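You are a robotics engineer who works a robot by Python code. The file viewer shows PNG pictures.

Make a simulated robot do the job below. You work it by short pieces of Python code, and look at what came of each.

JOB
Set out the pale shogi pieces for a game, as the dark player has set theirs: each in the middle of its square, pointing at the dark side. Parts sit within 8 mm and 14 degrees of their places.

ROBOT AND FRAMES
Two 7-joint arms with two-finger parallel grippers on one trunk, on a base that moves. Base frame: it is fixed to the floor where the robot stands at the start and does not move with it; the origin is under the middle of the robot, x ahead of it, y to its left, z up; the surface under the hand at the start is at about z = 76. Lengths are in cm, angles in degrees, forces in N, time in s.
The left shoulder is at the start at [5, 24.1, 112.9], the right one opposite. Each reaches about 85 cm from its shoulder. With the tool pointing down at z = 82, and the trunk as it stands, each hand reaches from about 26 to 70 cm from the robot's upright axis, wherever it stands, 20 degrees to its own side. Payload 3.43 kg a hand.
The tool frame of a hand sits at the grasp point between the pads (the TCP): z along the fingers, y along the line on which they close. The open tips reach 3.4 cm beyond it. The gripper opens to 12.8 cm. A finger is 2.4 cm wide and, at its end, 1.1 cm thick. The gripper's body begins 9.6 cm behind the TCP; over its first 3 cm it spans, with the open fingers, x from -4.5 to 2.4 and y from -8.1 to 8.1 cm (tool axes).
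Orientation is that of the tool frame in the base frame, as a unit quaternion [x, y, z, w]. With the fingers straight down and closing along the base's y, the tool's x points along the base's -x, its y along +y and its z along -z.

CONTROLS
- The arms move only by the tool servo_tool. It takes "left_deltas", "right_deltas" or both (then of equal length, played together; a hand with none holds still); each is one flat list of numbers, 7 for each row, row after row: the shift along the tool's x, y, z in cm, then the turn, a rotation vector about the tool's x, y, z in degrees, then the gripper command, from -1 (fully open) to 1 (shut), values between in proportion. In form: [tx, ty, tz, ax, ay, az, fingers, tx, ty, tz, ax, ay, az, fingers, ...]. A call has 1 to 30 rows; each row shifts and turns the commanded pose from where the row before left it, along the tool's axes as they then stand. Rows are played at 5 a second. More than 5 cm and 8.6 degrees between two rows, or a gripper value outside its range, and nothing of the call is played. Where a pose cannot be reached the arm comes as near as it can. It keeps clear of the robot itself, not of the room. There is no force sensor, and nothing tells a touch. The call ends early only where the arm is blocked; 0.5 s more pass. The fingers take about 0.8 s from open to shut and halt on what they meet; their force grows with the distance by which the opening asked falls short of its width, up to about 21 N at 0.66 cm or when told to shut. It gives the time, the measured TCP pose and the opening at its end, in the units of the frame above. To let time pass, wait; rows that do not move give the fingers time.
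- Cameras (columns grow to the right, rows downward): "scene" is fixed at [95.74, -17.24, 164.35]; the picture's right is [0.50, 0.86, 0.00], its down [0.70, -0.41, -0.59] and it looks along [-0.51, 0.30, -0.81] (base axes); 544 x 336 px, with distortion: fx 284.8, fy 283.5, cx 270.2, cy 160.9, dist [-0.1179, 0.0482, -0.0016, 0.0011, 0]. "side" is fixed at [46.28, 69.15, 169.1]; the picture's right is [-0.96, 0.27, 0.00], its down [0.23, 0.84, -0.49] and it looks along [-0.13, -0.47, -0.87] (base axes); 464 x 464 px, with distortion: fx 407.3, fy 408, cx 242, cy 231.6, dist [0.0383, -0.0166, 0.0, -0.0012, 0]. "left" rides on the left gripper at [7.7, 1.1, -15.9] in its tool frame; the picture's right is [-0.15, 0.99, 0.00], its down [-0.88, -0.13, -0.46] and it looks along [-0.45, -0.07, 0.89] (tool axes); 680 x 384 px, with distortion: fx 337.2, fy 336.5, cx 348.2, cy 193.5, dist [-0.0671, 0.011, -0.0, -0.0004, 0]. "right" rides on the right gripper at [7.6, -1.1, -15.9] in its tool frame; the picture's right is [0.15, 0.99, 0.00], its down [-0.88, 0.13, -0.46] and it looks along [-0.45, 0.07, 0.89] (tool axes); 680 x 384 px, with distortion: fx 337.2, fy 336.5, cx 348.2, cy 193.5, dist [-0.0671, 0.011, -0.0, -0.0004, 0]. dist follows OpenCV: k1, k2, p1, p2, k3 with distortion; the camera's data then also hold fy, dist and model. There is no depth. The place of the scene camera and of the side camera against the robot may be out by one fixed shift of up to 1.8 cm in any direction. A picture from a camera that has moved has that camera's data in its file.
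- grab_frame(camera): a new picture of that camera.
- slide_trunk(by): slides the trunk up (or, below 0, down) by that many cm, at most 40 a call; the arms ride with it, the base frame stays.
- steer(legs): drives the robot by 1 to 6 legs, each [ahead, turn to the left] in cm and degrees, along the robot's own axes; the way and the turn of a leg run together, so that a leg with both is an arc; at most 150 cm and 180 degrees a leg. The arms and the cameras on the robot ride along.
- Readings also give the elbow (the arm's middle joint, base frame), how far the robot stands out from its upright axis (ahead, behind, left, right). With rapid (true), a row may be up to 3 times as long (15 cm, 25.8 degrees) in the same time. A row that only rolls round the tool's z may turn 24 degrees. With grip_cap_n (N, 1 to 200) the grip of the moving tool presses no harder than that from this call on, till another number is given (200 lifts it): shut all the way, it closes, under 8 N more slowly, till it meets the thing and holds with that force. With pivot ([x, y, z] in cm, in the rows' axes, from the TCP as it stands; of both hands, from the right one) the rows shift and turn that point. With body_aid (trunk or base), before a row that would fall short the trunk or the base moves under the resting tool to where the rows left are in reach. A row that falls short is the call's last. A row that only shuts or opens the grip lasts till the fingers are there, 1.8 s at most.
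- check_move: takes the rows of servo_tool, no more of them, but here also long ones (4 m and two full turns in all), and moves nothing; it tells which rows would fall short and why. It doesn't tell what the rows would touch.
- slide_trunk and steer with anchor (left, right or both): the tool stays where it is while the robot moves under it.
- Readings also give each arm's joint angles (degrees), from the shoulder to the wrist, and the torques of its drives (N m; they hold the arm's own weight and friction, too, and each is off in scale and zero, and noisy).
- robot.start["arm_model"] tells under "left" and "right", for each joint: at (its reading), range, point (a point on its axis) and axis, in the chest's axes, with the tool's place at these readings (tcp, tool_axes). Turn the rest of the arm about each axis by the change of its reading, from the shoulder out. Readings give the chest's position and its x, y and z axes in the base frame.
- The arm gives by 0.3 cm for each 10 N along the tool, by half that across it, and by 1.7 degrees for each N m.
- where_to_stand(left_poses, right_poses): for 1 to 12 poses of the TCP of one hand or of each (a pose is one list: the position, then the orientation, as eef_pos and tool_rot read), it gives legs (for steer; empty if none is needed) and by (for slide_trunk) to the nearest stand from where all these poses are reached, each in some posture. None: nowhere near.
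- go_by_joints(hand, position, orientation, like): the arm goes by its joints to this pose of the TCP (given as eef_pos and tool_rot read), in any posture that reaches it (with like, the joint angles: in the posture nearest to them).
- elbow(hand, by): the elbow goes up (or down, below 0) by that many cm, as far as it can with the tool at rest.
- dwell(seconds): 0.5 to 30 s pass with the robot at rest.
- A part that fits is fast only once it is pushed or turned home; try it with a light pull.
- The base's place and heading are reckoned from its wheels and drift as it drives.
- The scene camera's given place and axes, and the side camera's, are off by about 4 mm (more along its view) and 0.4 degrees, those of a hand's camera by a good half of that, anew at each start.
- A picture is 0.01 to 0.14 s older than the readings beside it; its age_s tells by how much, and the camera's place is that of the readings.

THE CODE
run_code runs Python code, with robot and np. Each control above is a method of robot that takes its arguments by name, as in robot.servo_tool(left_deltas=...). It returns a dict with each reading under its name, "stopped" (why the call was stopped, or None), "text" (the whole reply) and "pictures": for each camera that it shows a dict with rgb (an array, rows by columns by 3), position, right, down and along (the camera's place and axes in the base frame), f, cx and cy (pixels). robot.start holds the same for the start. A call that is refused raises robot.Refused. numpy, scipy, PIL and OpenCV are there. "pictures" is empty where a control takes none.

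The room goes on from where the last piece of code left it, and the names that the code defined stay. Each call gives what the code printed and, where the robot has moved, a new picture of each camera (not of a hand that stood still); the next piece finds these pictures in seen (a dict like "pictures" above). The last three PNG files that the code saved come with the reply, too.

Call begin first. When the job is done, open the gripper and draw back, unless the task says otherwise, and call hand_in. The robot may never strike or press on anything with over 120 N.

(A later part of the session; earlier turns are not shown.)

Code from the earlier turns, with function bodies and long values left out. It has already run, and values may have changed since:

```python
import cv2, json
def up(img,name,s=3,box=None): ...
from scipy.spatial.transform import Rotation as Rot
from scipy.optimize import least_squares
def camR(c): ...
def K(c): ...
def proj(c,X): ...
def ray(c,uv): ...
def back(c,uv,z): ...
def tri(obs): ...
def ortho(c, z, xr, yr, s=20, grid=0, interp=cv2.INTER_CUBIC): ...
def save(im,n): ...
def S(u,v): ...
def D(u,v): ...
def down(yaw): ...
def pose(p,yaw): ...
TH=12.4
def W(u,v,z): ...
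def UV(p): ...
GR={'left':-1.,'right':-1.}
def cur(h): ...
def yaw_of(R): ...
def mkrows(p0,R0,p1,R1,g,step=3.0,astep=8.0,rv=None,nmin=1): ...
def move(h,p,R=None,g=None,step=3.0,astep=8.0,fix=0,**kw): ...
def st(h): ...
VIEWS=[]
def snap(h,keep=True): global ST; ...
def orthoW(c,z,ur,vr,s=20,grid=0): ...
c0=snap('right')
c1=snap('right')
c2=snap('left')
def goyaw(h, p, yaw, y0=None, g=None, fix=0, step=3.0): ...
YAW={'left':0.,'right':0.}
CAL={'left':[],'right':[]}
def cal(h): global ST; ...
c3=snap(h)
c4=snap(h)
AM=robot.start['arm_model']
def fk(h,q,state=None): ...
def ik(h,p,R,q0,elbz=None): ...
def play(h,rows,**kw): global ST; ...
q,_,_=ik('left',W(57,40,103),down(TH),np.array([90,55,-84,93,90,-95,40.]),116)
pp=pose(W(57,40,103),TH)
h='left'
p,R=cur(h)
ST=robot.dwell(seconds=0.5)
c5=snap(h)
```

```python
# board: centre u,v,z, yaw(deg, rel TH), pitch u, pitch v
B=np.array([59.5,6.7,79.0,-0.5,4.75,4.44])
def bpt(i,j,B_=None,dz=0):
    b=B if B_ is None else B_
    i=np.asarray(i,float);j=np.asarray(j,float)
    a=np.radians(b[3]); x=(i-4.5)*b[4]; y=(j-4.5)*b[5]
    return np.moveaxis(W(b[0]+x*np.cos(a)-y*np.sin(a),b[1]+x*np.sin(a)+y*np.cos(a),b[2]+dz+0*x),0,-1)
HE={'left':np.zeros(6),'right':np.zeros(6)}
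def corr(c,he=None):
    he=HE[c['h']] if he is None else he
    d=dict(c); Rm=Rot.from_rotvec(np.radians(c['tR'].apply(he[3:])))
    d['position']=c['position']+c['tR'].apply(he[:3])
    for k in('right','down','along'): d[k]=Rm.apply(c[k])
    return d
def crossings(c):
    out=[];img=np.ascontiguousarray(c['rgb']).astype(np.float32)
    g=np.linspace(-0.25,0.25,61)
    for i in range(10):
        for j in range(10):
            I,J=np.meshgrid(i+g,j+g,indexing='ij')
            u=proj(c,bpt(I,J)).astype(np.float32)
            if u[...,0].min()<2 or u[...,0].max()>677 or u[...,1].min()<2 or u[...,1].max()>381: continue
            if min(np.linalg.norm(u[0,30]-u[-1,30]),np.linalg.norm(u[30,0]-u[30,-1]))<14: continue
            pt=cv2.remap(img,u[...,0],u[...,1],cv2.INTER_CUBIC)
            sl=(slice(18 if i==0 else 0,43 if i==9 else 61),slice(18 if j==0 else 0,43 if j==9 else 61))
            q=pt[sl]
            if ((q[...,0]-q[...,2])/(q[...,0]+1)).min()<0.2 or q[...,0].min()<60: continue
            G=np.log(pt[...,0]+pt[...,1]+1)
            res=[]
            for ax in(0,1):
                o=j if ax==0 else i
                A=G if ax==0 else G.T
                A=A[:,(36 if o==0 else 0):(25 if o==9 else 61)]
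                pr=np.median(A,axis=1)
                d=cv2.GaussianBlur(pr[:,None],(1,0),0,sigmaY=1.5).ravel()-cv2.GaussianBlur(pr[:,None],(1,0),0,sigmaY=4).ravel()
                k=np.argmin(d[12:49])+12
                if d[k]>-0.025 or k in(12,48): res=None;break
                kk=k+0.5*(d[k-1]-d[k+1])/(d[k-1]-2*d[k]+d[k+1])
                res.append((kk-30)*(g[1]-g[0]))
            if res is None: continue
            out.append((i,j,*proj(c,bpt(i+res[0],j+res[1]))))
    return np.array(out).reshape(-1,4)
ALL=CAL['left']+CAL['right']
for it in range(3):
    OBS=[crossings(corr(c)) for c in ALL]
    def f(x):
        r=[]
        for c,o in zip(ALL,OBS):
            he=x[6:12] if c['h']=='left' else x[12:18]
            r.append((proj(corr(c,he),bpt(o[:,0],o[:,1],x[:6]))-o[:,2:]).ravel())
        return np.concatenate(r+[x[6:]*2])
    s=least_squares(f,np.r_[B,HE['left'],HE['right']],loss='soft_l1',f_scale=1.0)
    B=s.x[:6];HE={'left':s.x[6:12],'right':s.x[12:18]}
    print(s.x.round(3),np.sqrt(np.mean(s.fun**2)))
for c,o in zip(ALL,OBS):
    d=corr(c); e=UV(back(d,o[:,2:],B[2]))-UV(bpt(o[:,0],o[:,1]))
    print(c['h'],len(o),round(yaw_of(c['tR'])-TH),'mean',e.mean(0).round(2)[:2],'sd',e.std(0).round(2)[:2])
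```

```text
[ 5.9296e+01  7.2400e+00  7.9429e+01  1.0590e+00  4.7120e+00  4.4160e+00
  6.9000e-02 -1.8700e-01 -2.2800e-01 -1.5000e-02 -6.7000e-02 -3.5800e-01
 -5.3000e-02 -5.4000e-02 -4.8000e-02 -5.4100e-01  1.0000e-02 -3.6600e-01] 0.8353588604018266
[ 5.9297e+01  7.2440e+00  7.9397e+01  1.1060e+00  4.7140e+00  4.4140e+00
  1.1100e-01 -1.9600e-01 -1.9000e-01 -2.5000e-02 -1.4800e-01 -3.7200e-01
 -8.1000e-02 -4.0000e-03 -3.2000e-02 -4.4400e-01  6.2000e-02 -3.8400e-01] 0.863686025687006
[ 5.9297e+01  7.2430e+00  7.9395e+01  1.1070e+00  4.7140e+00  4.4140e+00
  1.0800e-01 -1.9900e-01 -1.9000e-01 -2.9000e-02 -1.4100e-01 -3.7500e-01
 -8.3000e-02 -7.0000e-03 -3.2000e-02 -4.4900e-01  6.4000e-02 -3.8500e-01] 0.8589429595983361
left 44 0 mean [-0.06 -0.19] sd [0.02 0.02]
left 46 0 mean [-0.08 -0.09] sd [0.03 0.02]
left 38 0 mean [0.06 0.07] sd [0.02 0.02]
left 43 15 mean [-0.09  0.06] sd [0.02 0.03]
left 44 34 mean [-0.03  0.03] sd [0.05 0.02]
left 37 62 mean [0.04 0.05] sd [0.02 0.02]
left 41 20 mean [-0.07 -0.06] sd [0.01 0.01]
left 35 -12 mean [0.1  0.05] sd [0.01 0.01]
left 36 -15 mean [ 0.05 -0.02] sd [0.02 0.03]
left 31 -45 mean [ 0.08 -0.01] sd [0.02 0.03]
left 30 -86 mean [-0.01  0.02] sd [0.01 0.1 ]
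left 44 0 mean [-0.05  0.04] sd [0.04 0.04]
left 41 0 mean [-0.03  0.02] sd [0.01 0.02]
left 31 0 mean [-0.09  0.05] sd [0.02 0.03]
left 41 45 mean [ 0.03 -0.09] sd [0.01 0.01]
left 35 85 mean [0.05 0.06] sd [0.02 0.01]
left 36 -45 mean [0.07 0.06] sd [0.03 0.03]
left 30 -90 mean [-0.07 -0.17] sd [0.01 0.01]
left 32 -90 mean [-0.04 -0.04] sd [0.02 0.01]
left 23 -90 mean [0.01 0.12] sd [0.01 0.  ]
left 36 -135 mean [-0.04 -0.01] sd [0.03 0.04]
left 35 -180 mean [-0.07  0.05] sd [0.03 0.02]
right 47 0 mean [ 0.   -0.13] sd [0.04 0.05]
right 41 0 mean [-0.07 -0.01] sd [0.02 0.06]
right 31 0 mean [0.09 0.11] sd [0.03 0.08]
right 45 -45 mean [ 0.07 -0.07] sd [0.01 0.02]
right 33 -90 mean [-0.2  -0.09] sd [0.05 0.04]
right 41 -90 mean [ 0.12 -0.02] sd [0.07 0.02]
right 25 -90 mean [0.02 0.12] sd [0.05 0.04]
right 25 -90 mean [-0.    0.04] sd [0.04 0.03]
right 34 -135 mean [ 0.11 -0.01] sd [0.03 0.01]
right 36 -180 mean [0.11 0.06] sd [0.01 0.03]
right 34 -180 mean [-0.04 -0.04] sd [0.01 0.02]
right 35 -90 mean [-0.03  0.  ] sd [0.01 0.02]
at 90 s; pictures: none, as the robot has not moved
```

```python
from scipy.ndimage import map_coordinates
def poly(x):
    # u,v,phi,L,Wb,Ws,Lt,zb,zt ; centre = middle of the length
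    u,v,ph,L,Wb,Ws,Lt,zb,zt=x
    loc=np.array([[-L/2,-Wb/2],[L/2-Lt,-Ws/2],[L/2,0],[L/2-Lt,Ws/2],[-L/2,Wb/2]])
    a=np.radians(ph); z=zb+(zt-zb)*(loc[:,0]+L/2)/L
    return W(u+loc[:,0]*np.cos(a)-loc[:,1]*np.sin(a),v+loc[:,0]*np.sin(a)+loc[:,1]*np.cos(a),z).T
def edgeobs(c,x,rng=0.35):
    V=poly(x); G=c['rgb'][...,0].astype(float); out=[]
    uv=proj(c,V)
    if uv.min()<3 or uv[:,0].max()>676 or uv[:,1].max()>380: return []
    cen=V.mean(0)
    inner=proj(c,cen+(V-cen)*0.75); col=np.array([map_coordinates(c['rgb'][...,k].astype(float),[inner[:,1],inner[:,0]],order=1) for k in range(3)])
    if ((col[0]-col[2])<15).any(): return []
    s=np.linspace(-rng,rng,29)
    for e in range(5):
        a,b=V[e],V[(e+1)%5]; d=b-a; n=np.array([d[1],-d[0],0]);n/=np.linalg.norm(n)
        for t in (np.linspace(.15,.85,7) if e in(0,3,4) else [.3,.5,.7]):
            u=proj(c,a+d*t+s[:,None]*n); pr=map_coordinates(G,[u[:,1],u[:,0]],order=1)
            gr=cv2.GaussianBlur(np.gradient(pr)[:,None],(1,0),0,sigmaY=1.5).ravel()
            k=np.argmin(gr[1:-1])+1
            if gr[k]>-1.0: continue
            out.append((e,*u[k]))
    return np.array(out)
def eres(c,x,o,off=(0,0)):
    x=np.array(x);x[:2]+=off
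    uv=proj(c,poly(x)); e=o[:,0].astype(int); a=uv[e];b=uv[(e+1)%5];d=b-a
    return ((o[:,1]-a[:,0])*d[:,1]-(o[:,2]-a[:,1])*d[:,0])/np.linalg.norm(d,axis=1)
SZ={'P':(3.35,2.6),'L':(3.5,2.7),'N':(3.5,2.85),'S':(3.65,3.0),'G':(3.65,3.05),'R':(3.8,3.2),'B':(3.8,3.2),'K':(3.9,3.3)}
def init(k,u,v,ph,z=77.3): L,w=SZ[k[0]]; return np.array([u,v,ph,L,w,w*.7,0.45,z,z-.2])
PC={'S1':init('S',41.4,-22.2,-88),'P1':init('P',41.9,-28.4,107),'G1':init('G',42.5,-36.5,9),'P2':init('P',47.3,-27.5,-113),'P3':init('P',52.4,-24.9,-124),'P4':init('P',51.2,-36.2,125),
'G2':init('G',56.4,-30,85),'L1':init('L',58.1,-23.7,51),'N1':init('N',57.3,-39.2,-15),'S2':init('S',61.8,-32.8,-92),'L2':init('L',63.9,-23,74),'P5':init('P',63.9,-38,-48),'R':init('R',66.6,-29.3,110),
'K':init('K',41,43.5,94),'B':init('B',42.8,37.2,-23),'N2':init('N',51.2,46.5,78),'P6':init('P',53.8,37.8,7),'P7':init('P',57.3,43.7,-27),'P8':init('P',59.8,38.3,76),'P9':init('P',65,38,-35)}
RV=[corr(c) for c in(c0,c1,c3)];LV=[corr(c) for c in(c2,c4,c5)]
def draw(c,z,ur,vr,keys,s=30):
    im=orthoW(c,z,ur,vr,s,2)
    for k in keys:
        q=UV(back(c,proj(c,poly(PC[k])),z)); pts=np.c_[(vr[1]-q[:,1])*s-.5,(ur[1]-q[:,0])*s-.5]
        cv2.polylines(im,[np.round(pts*8).astype(np.int32)],True,(255,0,0),1,cv2.LINE_AA,3); cv2.putText(im,k,tuple(int(a) for a in pts.max(0)),0,0.5,(0,255,255),1)
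    return im
RK=[k for k in PC if PC[k][1]<0];LK=[k for k in PC if PC[k][1]>0]
save(draw(RV[0],77.3,(36,70),(-46,-17),RK),'a.png');save(draw(RV[2],77.3,(36,70),(-46,-17),RK),'b.png');save(draw(LV[2],77.3,(36,70),(28,57),LK),'c.png')
```

```text
at 90 s; pictures: a.png, b.png, c.png
```

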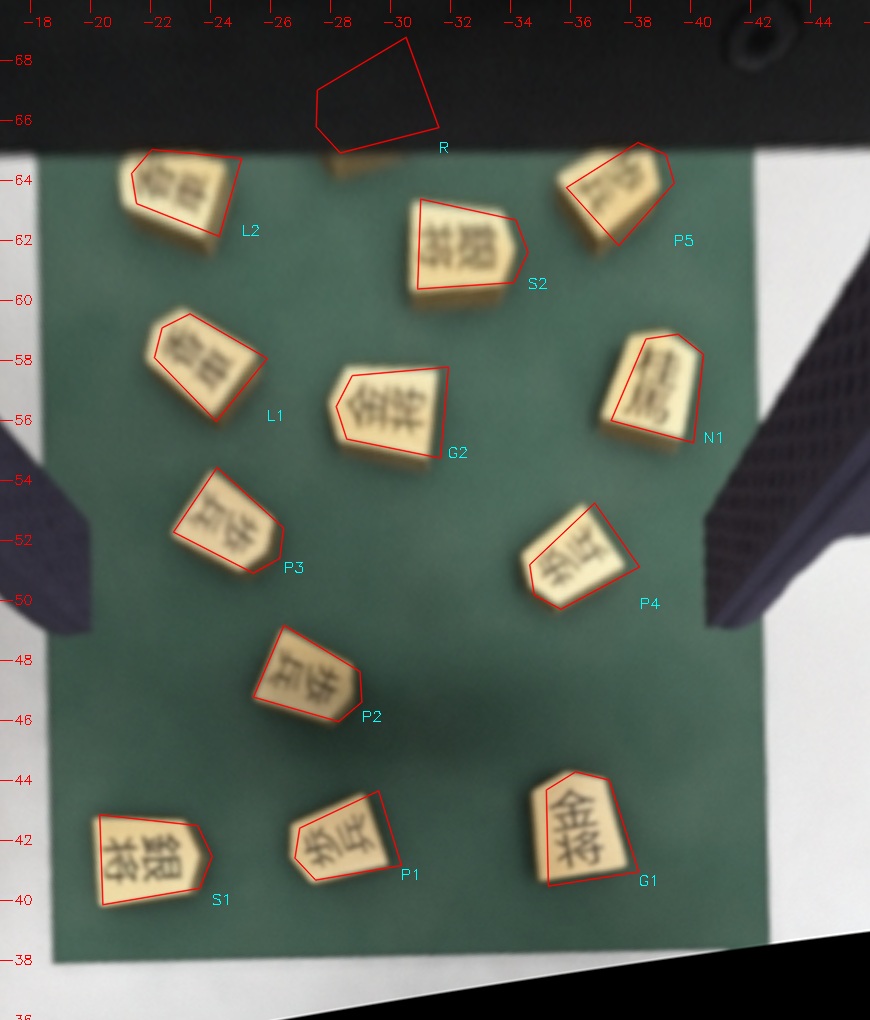

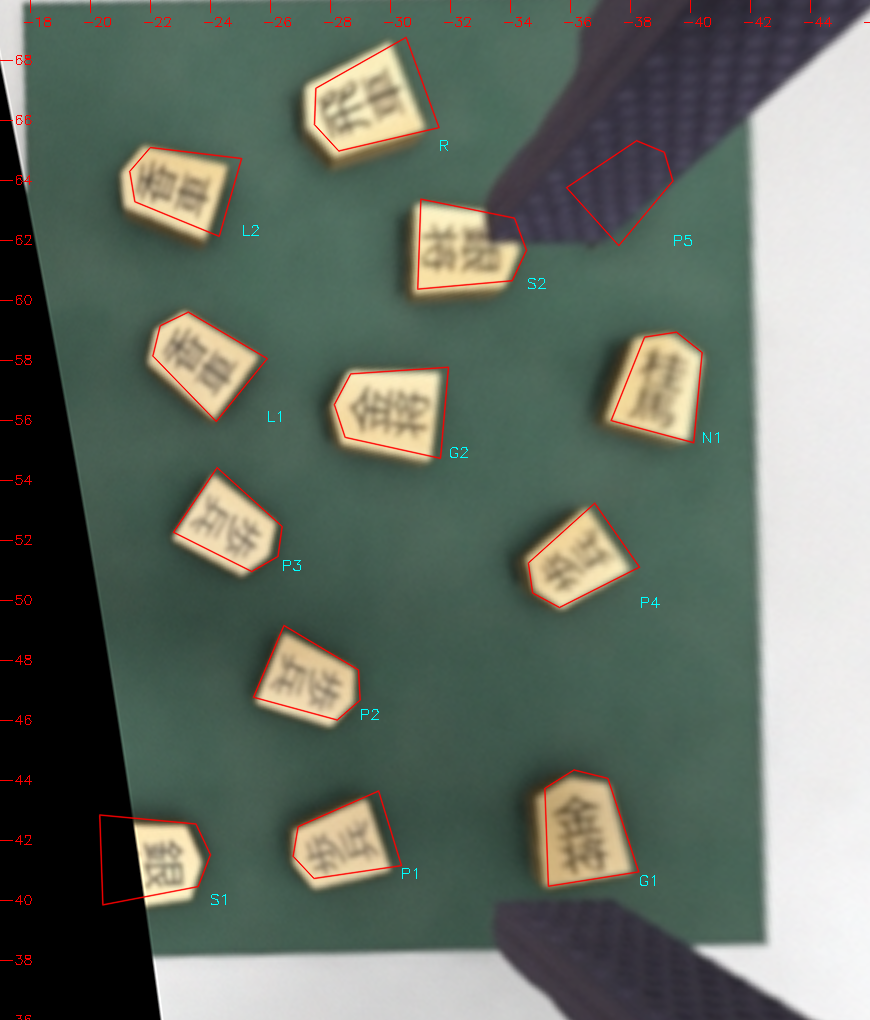

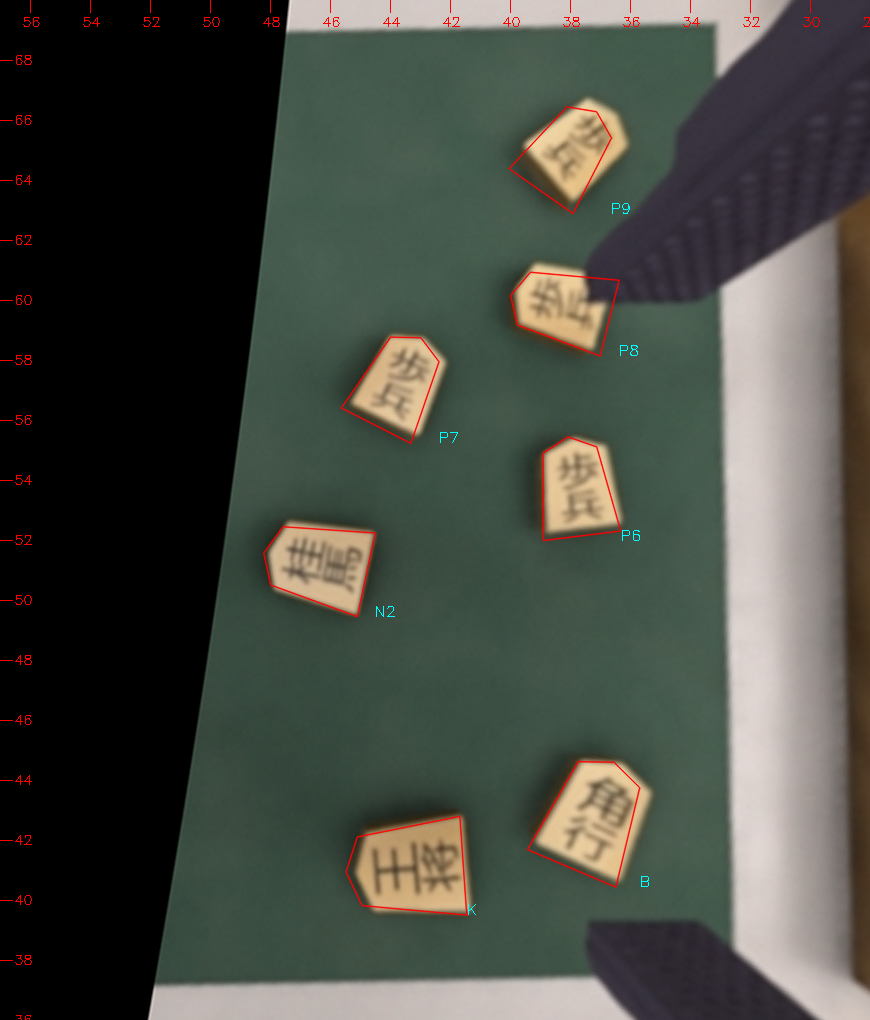

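```python
for k in RK: PC[k][1]+=0.3
PC['P9'][:2]=[65.2,37.7];PC['P9'][2]=-42
def fitpiece(x,views,free=range(9),rngs=(0.45,0.3,0.25),prior=None):
    x=np.array(x,float); free=list(free); x0=x.copy()
    for rng in rngs:
        ob=[(c,edgeobs(c,x,rng)) for c in views]; ob=[(c,o) for c,o in ob if len(o)>15]
        if not ob: return x,0,9
        def f(y):
            z=x.copy();z[free]=y
            return np.concatenate([eres(c,z,o) for c,o in ob]+[(z-x0)*np.array([0,0,0,1,1,1,2,1,1])])
        s=least_squares(f,x[free],loss='soft_l1',f_scale=0.5); x[free]=s.x
    return x,len(ob),np.sqrt(np.mean(s.fun**2))
np.set_printoptions(suppress=True,linewidth=200)
for k in PC:
    x,n,e=fitpiece(PC[k],RV if k in RK else LV); PC[k]=x
    print(k,x.round(2),n,round(e,2))
def matcorner(c,uv0,z=76.3):
    u=proj(c,W(*uv0,z)).astype(np.float32)
    if u.min()<8 or u[0]>672 or u[1]>240: return None
    g=np.ascontiguousarray(c['rgb'][...,0])
    return cv2.cornerSubPix(g,u.reshape(1,1,2).copy(),(7,7),(-1,-1),(3,40,0.01)).ravel()
for vs,cs in((RV+[corr(VIEWS[0])],[(38,-18.7),(38.3,-42.8),(70.2,-18.2),(70.5,-42.3)]),(LV+[corr(VIEWS[1])],[(37.2,32.3),(69.3,32.8)])):
    for uv0 in cs:
        ob=[(c,matcorner(c,uv0)) for c in vs]; ob=[o for o in ob if o[1] is not None]
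        if len(ob)>1: X,e=tri(ob); print(uv0,UV(X).round(2),e)
```

```text
S1 [ 41.37 -21.9  -86.37   3.49   3.04   2.45   0.44  77.21  77.2 ] 1 0.11
P1 [ 41.82 -28.15 109.1    3.     2.52   2.05   0.38  77.76  77.72] 2 0.33
G1 [ 42.5  -36.09   9.18   3.44   2.97   2.43   0.46  77.86  77.79] 2 0.21
P2 [  47.19  -27.36 -112.4     3.05    2.54    2.07    0.44   77.62   77.71] 2 0.27
P3 [  52.38  -24.7  -122.47    3.03    2.55    2.08    0.42   77.41   77.3 ] 3 0.62
P4 [ 51.3  -35.94 124.73   3.02   2.53   2.07   0.36  77.41  77.4 ] 3 0.62
G2 [ 56.35 -29.76  83.76   3.49   3.01   2.44   0.42  77.42  77.37] 3 0.44
L1 [ 58.09 -23.54  53.75   3.38   2.62   2.13   0.42  77.42  77.25] 3 0.5
N1 [ 57.22 -38.81 -14.61   3.29   2.86   2.31   0.42  77.46  77.58] 3 0.44
S2 [ 61.74 -32.5  -90.44   3.53   3.01   2.45   0.47  77.34  77.28] 2 0.32
L2 [ 63.77 -22.63  72.55   3.38   2.64   2.1    0.43  77.35  77.24] 3 0.39
P5 [ 63.93 -37.59 -54.59   3.15   2.57   2.07   0.54  77.37  77.26] 2 0.46
R [ 66.51 -28.92 111.72   3.63   3.14   2.56   0.42  77.24  77.21] 2 0.18
K [40.99 43.3  94.97  3.79  3.29  2.67  0.51 77.07 77.12] 2 0.23
B [ 42.84  36.95 -24.53   3.65   3.17   2.61   0.45  77.07  77.12] 2 0.17
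N2 [51.22 46.44 77.74  3.35  2.86  2.33  0.43 77.19 77.23] 2 0.27
P6 [53.93 37.62  6.64  3.05  2.57  2.12  0.41 77.16 77.16] 3 0.4
P7 [ 57.41  43.49 -25.7    3.04   2.57   2.08   0.43  77.18  77.24] 3 0.55
P8 [59.93 38.27 74.79  3.07  2.59  2.06  0.41 77.33 77.35] 2 0.33
P9 [ 65.47  37.4  -49.12   3.12   2.61   2.12   0.38  76.78  76.73] 2 0.16
(70.2, -18.2) [ 70.81 -17.57  75.82] [array([ 0.1, -0.3]), array([-0.4,  0. ]), array([-0. ,  0.4])]
(70.5, -42.3) [ 71.21 -42.64  75.68] [array([-0.1, -1.1]), array([2.4, 0.2]), array([-0.2, -1.1])]
(37.2, 32.3) [36.88 31.81 75.45] [array([ 0.8, -0.7]), array([0.5, 0.6])]
(69.3, 32.8) [70.07 32.42 75.8 ] [array([ 0.2, -0.6]), array([-0.2,  0.1]), array([0. , 0.6])]
at 90 s; pictures: none, as the robot has not moved
```

```python
def gcmd(gap): return float(np.clip(1-gap/6.4,-1,1))
def grip(h,gap,n=1,**kw): return play(h,[[0,0,0,0,0,0,gcmd(gap)]]*n,**kw)
h='right'
x=PC['G1']
goyaw(h,W(x[0],x[1],85),x[2]-90,g=gcmd(4.9),fix=2); ST=robot.dwell(seconds=0.5); st(h); a1=snap(h)
goyaw(h,W(x[0]+4,x[1]-6,84),x[2]-90); ST=robot.dwell(seconds=0.5); st(h); a2=snap(h)
goyaw(h,W(x[0]+1,x[1]+8,84),x[2]-90); ST=robot.dwell(seconds=0.5); st(h); a3=snap(h)
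for a,n in((a1,'a'),(a2,'b'),(a3,'c')): up(a['rgb'],n+'.png',2)
```

```text
right uvz [ 42.55 -36.11  84.82] yaw -80.8 zax [ 0.002 -0.001 -1.   ] gap 4.88 q [67.6, 84.1, -75.0, 126.1, -96.3, 85.4, -57.0] elb [ 19.  -54.8 111.2] t 92.7
right uvz [ 46.36 -41.93  83.95] yaw -80.8 zax [-0.001 -0.002 -1.   ] gap 4.88 q [66.7, 83.4, -74.3, 112.0, -95.3, 84.1, -70.4] elb [ 19.2 -54.8 110.8] t 94.3
right uvz [ 43.53 -28.26  84.13] yaw -80.8 zax [ 0.  0. -1.] gap 4.88 q [70.5, 70.2, -78.0, 128.3, -99.1, 89.0, -41.5] elb [ 26.1 -52.3 108.5] t 96.2
at 96 s; pictures: scene, right, side, a.png, b.png, c.png
```

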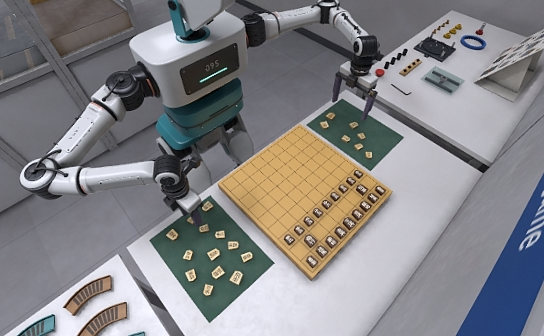

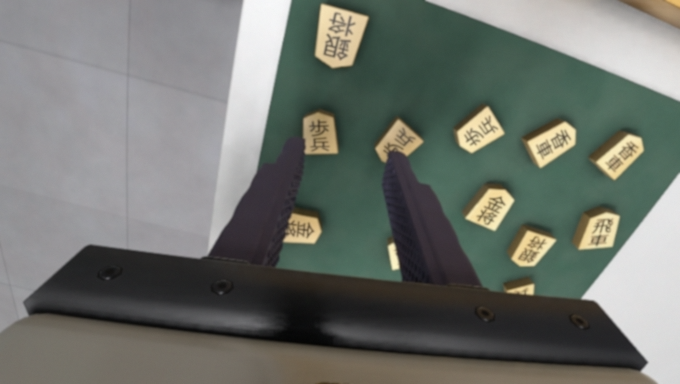

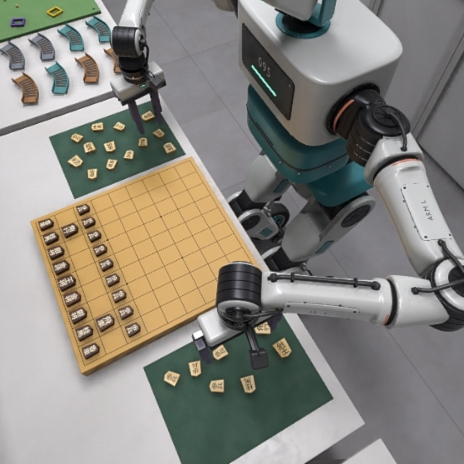

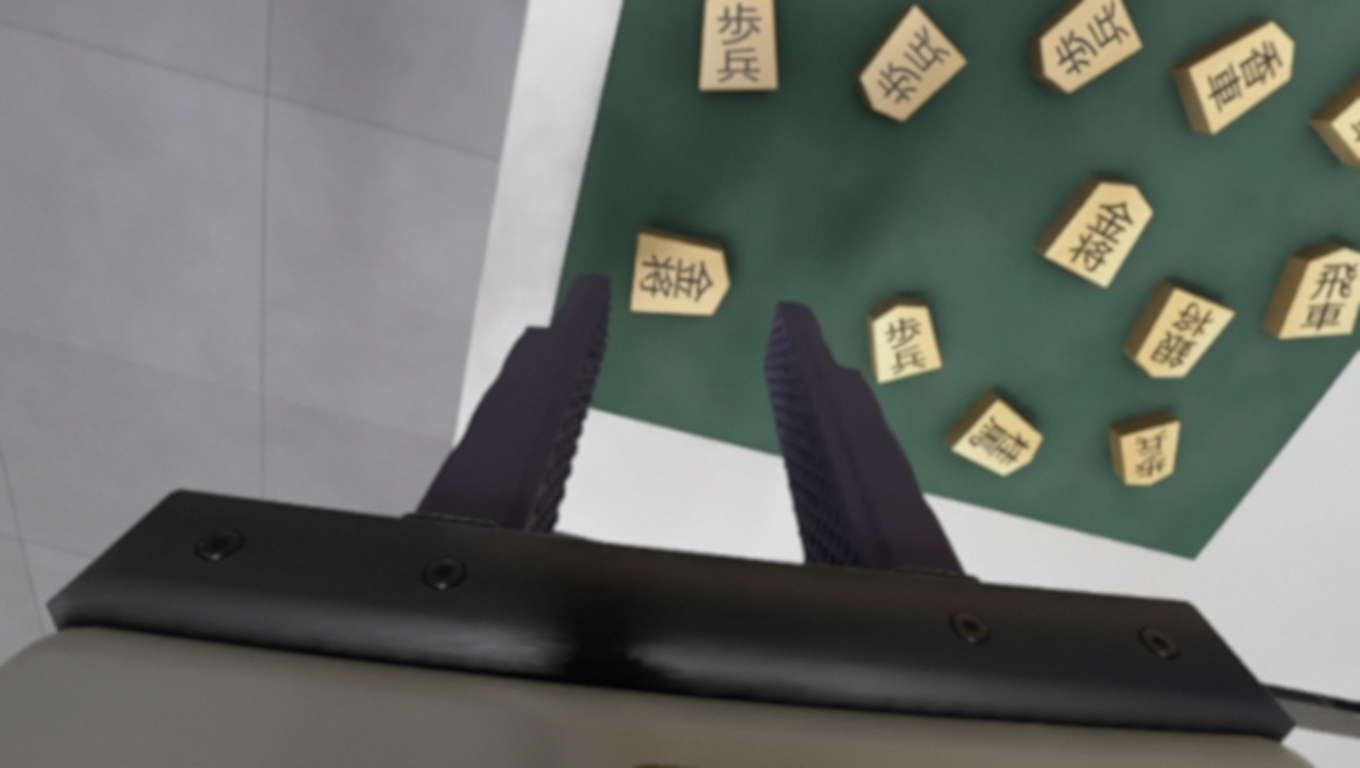

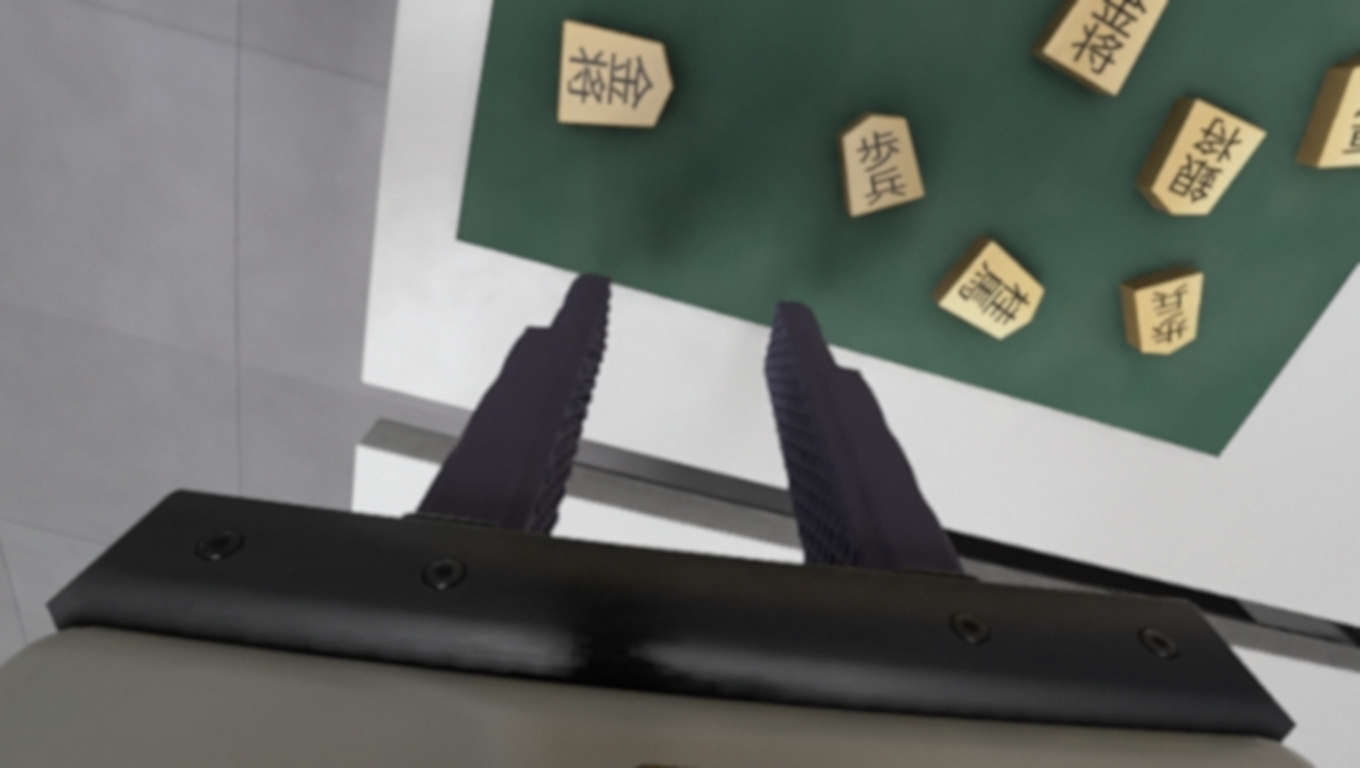

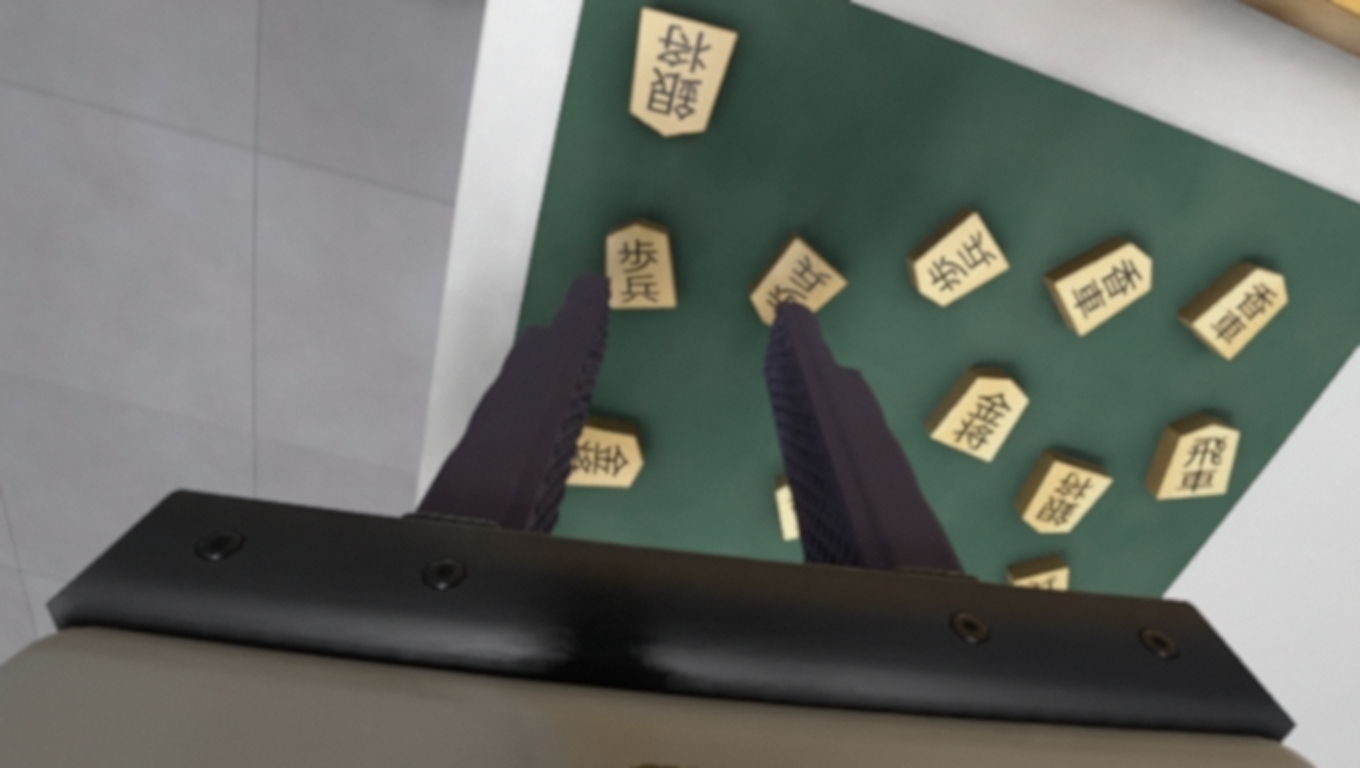

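```python
RV2=RV+[corr(a) for a in(a1,a2,a3)]
for k in RK:
    x,n,e=fitpiece(PC[k],RV2); PC[k]=x
    print(k,x.round(2),n,round(e,2))
for uv0 in [(38,-42.8),(70.8,-17.6),(71,-42.6)]:
    ob=[(c,matcorner(c,uv0,75.9)) for c in RV2]; ob=[o for o in ob if o[1] is not None]
    if len(ob)>1: X,e=tri(ob); print(uv0,UV(X).round(2),e)
c=corr(a3); s=6; box=(440,80,660,280)
im=cv2.resize(np.ascontiguousarray(c['rgb'][box[1]:box[3],box[0]:box[2]]),None,fx=s,fy=s,interpolation=cv2.INTER_CUBIC)
for k in ['P3','L1','L2','G2','S2','R']:
    x,_,_=fitpiece(PC[k],[c],free=[0,1,2],rngs=(0.25,0.2))
    for t,col in((0,(255,0,0)),(1.0,(0,255,255)),(1.5,(255,0,255))):
        q=(proj(c,poly(x)-[0,0,t])-box[:2]+.5)*s-.5
        for a in q: cv2.circle(im,(int(a[0]),int(a[1])),2,col,-1)
save(im,'a.png')
box=(270,120,440,220); s=8
im=cv2.resize(np.ascontiguousarray(a2['rgb'][box[1]:box[3],box[0]:box[2]]),None,fx=s,fy=s,interpolation=cv2.INTER_CUBIC); c=corr(a2)
for X in [(sx*1.2,sy*(2.44+t),3.4) for sx in(-1,1) for sy in(-1,1) for t in(0,1.1)]:
    a=(proj(c,c['tp']+c['tR'].apply(X))-box[:2]+.5)*s-.5; cv2.circle(im,(int(a[0]),int(a[1])),3,(255,0,0),-1)
save(im,'b.png')
```

```text
S1 [ 41.13 -21.96 -86.31   3.44   2.98   2.41   0.43  77.37  77.56] 2 1.3
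P1 [ 41.74 -28.14 109.58   3.04   2.44   2.1    0.39  77.38  77.56] 3 0.86
G1 [ 42.32 -36.22   9.43   3.41   2.94   2.44   0.44  77.55  77.39] 4 1.23
P2 [  47.19  -27.35 -112.43    3.04    2.54    2.07    0.41   77.63   77.7 ] 2 0.25
P3 [  52.38  -24.7  -122.75    3.05    2.57    2.09    0.4    77.14   77.1 ] 4 0.73
P4 [ 51.11 -36.01 124.61   3.1    2.52   2.07   0.38  77.18  77.31] 4 1.08
G2 [ 56.35 -29.79  83.19   3.49   3.03   2.48   0.43  77.22  77.09] 5 0.84
L1 [ 58.15 -23.52  54.11   3.38   2.63   2.15   0.43  77.09  77.07] 5 0.81
N1 [ 57.28 -38.94 -14.67   3.29   2.87   2.33   0.35  77.01  77.13] 5 0.93
S2 [ 61.62 -32.51 -90.93   3.5    3.05   2.48   0.45  77.3   77.25] 5 0.88
L2 [ 63.8  -22.62  72.49   3.38   2.63   2.13   0.45  77.27  77.23] 4 0.36
P5 [ 64.05 -37.65 -54.42   3.12   2.59   2.09   0.44  76.99  76.94] 4 0.67
R [ 66.49 -28.92 111.74   3.64   3.16   2.57   0.43  77.27  77.24] 3 0.17
(38, -42.8) [ 38.12 -42.97  75.88] [array([ 0.4, -3.3]), array([-3.1,  7. ]), array([ 2.3, -2.9])]
(70.8, -17.6) [ 70.87 -17.56  75.79] [array([ 0., -0.]), array([ 0., -0.])]
(71, -42.6) [ 70.93 -42.46  76.17] [array([ 0.1, -0.8]), array([0.7, 0.2]), array([0. , 0.1])]
at 96 s; pictures: a.png, b.png
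```

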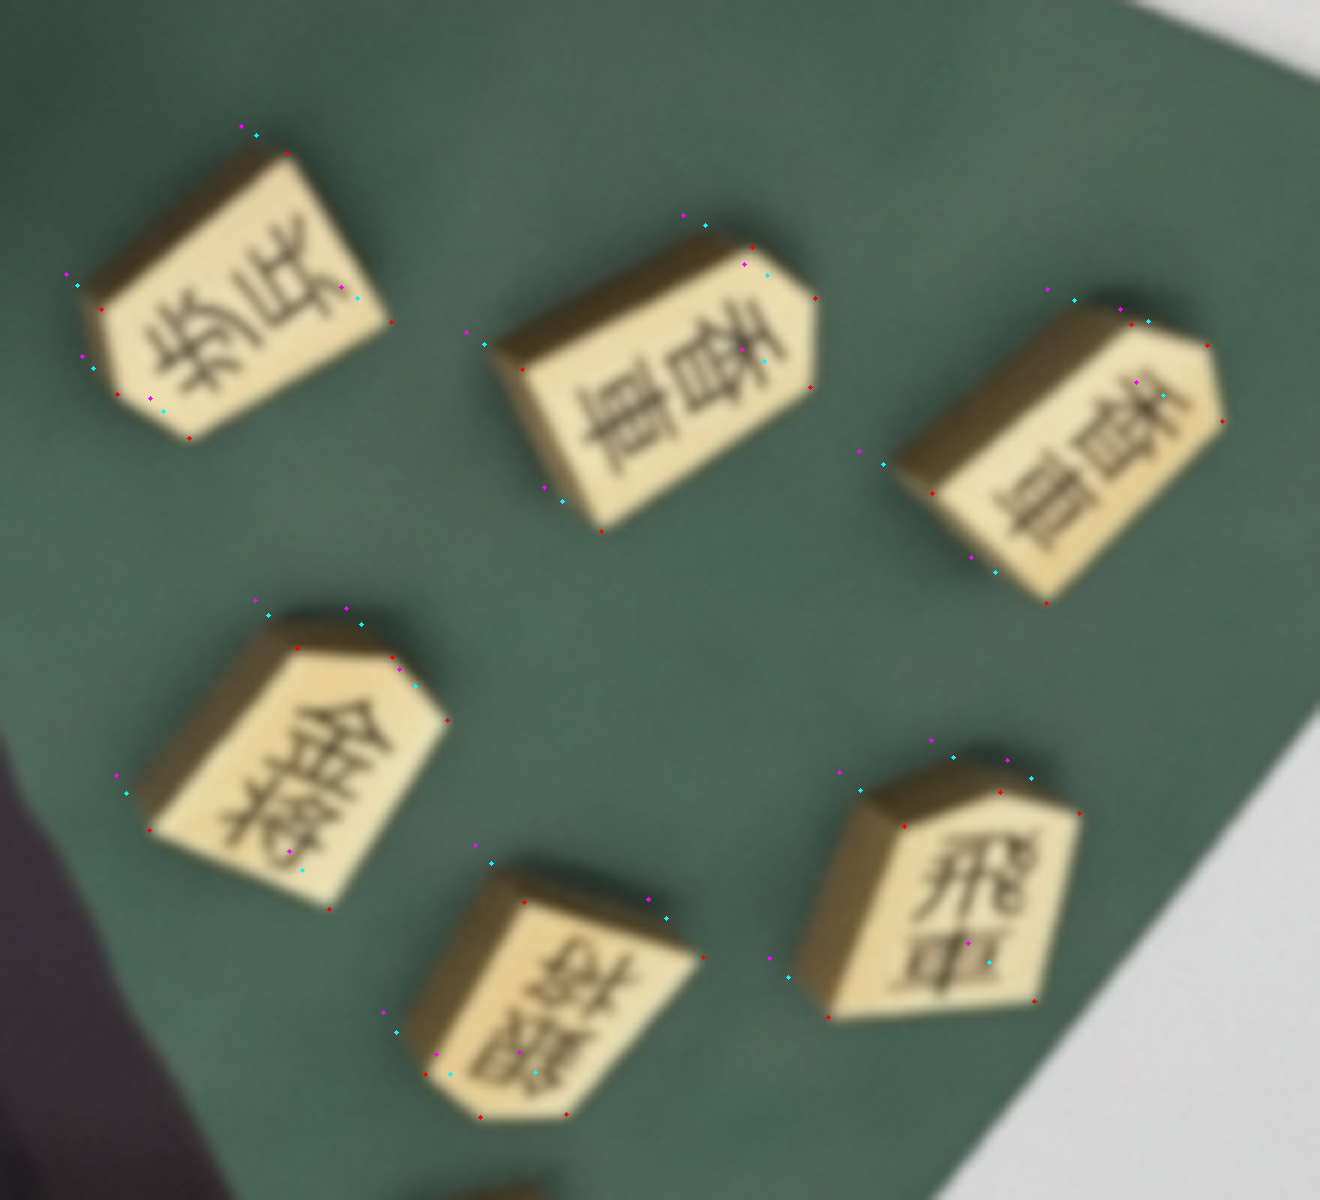

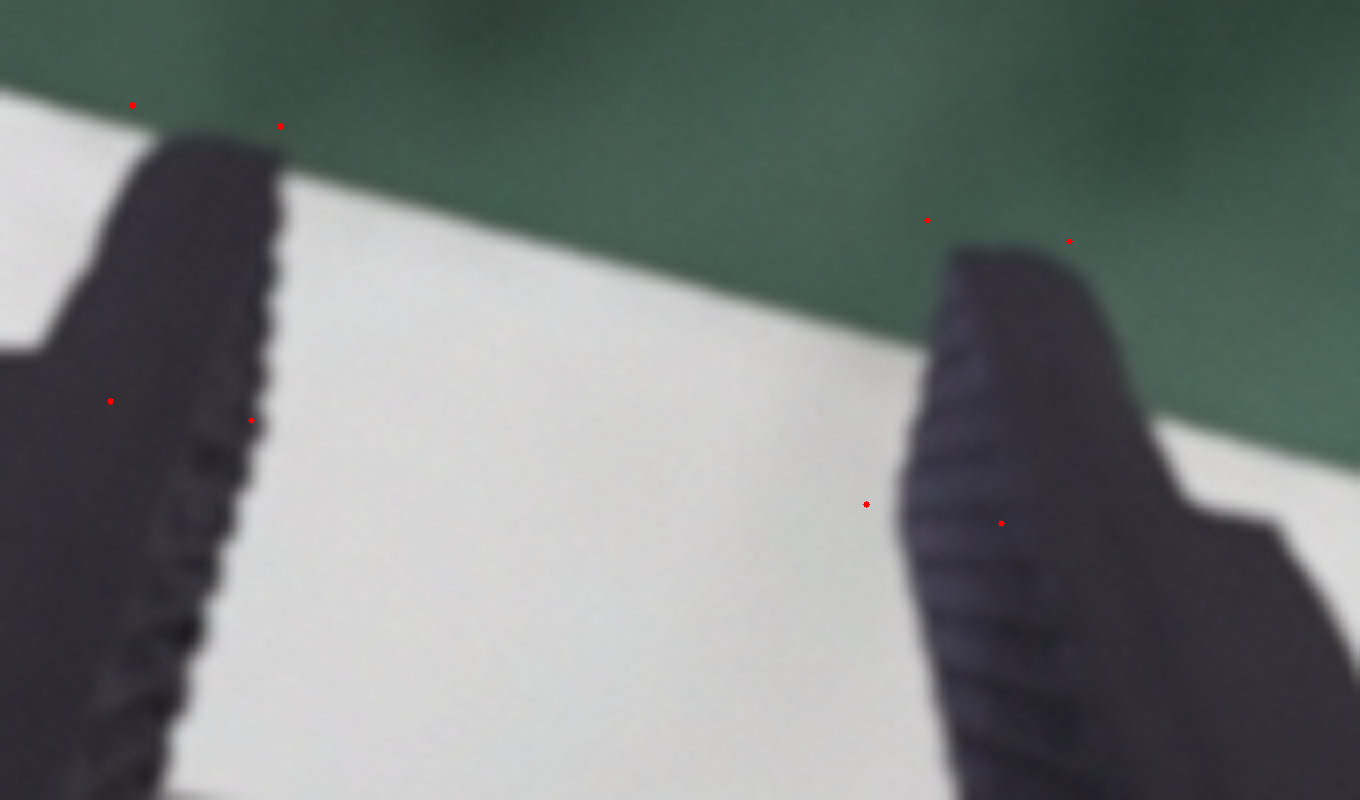

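```python
ZT=77.2; ZP=79.95
DIM={'P':(3.06,2.57,2.09,.41),'L':(3.38,2.63,2.14,.43),'N':(3.33,2.87,2.33,.42),'S':(3.5,3.04,2.46,.45),'G':(3.49,3.03,2.46,.44),'R':(3.64,3.16,2.57,.44),'B':(3.64,3.16,2.59,.45),'K':(3.78,3.28,2.66,.49)}
for k in PC: PC[k][3:7]=DIM[k[0]]; PC[k][7:]=ZT
def settle(h,t=0.5):
    global ST
    ST=robot.dwell(seconds=t)
def crop(c,x=None,box=(250,70,450,230),s=3):
    im=cv2.resize(np.ascontiguousarray(c['rgb'][box[1]:box[3],box[0]:box[2]]),None,fx=s,fy=s,interpolation=cv2.INTER_CUBIC)
    if x is not None:
        q=(proj(c,poly(x))-box[:2]+.5)*s-.5
        for a in q: cv2.circle(im,(int(a[0]),int(a[1])),2,(255,0,0),-1)
    return im
def intool(c,x):
    d=c['tR'].inv().apply(W(x[0],x[1],x[7])-c['tp']); a=(x[2]-(yaw_of(c['tR'])-TH)+180)%360-180
    return np.r_[d,a]
LOG=[]
def approach(h,k,rel=90,yawhint=None):
    # rel: piece direction minus tool yaw
    x=PC[k]; yaw=x[2]-rel
    if yawhint is not None: yaw+=360*np.round((yawhint-yaw)/360)
    size=x[3] if abs(rel)==90 else x[4]
    g=gcmd(size+1.3)
    p,R=cur(h)
    if p[2]<83.5: goyaw(h,[p[0],p[1],86],YAW[h])
    goyaw(h,W(x[0],x[1],86.5),yaw,g=g)
    goyaw(h,W(x[0],x[1],83),yaw); settle(h)
    c=corr(snap(h,False)); y,n,e=fitpiece(x,[c],free=[0,1,2],rngs=(0.5,0.3,0.25))
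    print(k,'hover fit',(y-x)[:3].round(2),n,round(e,2)); LOG.append(crop(c,y))
    assert n==1 and e<0.8 and np.abs(y-x)[:2].max()<0.7
    yaw+=y[2]-x[2]; PC[k]=y
    off=-0.3 if abs(rel)!=90 else 0
    tu,tv=y[0]+off*np.cos(np.radians(y[2])),y[1]+off*np.sin(np.radians(y[2]))
    goyaw(h,W(tu,tv,80.6),yaw,step=1.5)
    goyaw(h,W(tu,tv,ZP),yaw); settle(h)
    if abs(cur(h)[0][2]-ZP)>0.12: goyaw(h,W(tu,tv,ZP),yaw); settle(h)
    c=corr(snap(h,False)); y,n,e=fitpiece(y,[c],free=[0,1,2],rngs=(0.4,0.25))
    print(k,'low: in tool',intool(c,y).round(2),n,round(e,2),'z',cur(h)[0][2]); LOG.append(crop(c,y))
    PC[k]=y
    return c
def show(n='a.png',cols=3):
    ims=LOG[:]; LOG.clear()
    while len(ims)%cols: ims.append(np.zeros_like(ims[0]))
    save(np.vstack([np.hstack(ims[i:i+cols]) for i in range(0,len(ims),cols)]),n)
c=approach('right','G1'); st('right'); print(ST['right_joint torques']); show(cols=2)
```

```text
G1 hover fit [0. 0. 0.] 0 9
Traceback (most recent call last):
  File "code17", line 45, in <module>
    c=approach('right','G1'); st('right'); print(ST['right_joint torques']); show(cols=2)
  File "code17", line 30, in approach
    assert n==1 and e<0.8 and np.abs(y-x)[:2].max()<0.7
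           ^^^^^^^^^^^^^^^^^^^^^^^^^^^^^^^^^^^^^^^^^^^^
AssertionError
at 99 s; pictures: scene, right, side
```

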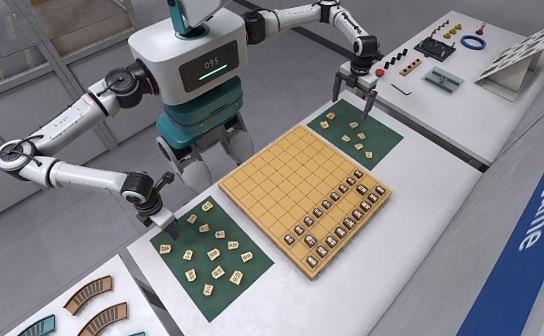

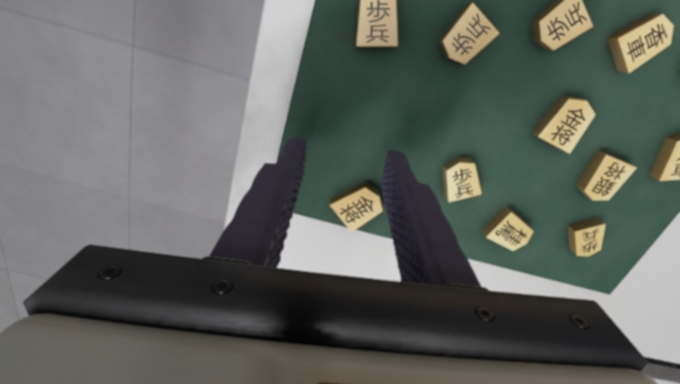

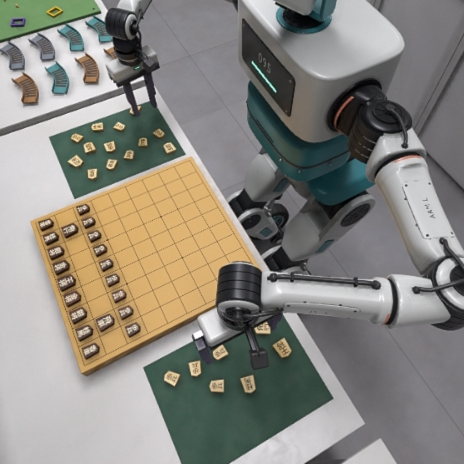

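```python
st('right'); print(ST['text'])
c=corr(snap('right',False))
save(draw(c,77.2,(34,70),(-50,-17),RK),'a.png')
up(seen['scene']['rgb'],'b.png',4,(0,100,300,336))
print(PC['G1'])
```

```text
right uvz [ 42.14 -36.26  83.21] yaw -80.4 zax [-0.002 -0.003 -1.   ] gap 4.8 q [64.6, 83.8, -76.7, 125.5, -99.2, 82.1, -57.4] elb [ 19.1 -55.  111.2] t 98.8
clock: 98.8
left_eef_pos: [40.22, 49.87, 92.29]
left_tool_rot: [0.627, 0.779, 0.003, 0.001]
left_finger_gap: 12.79
left_joint angles: [93.2, 75.5, -89.0, 106.7, 91.7, -93.6, -59.1]
left_joint torques: [6.18, -0.77, 6.25, -0.16, -0.05, -0.01, 0.14]
left_elbow: [11.0, 57.47, 114.01]
right_eef_pos: [48.94, -26.37, 83.21]
right_tool_rot: [0.559, 0.829, -0.002, 0.0]
right_finger_gap: 4.8
right_joint angles: [64.6, 83.8, -76.7, 125.5, -99.2, 82.1, -57.4]
right_joint torques: [6.97, 4.54, 4.44, 0.81, 0.09, 0.05, -0.04]
right_elbow: [30.52, -49.64, 111.17]
trunk travel left (down, up): [-30.0, 10.1]
robot x, y, heading: [8.71, 1.42, 12.6]
stands out: [49.5, 28.0, 59.7, 61.1]
chest position: [8.62, 1.9, 113.22]
chest axes: [[0.9756, 0.2194, 0.0], [-0.2194, 0.9756, 0.0], [0.0, 0.0, 1.0]]
[ 42.31532126 -36.21586074   9.42659656   3.49         3.03         2.46         0.44        77.2         77.2       ]
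at 99 s; pictures: a.png, b.png
```

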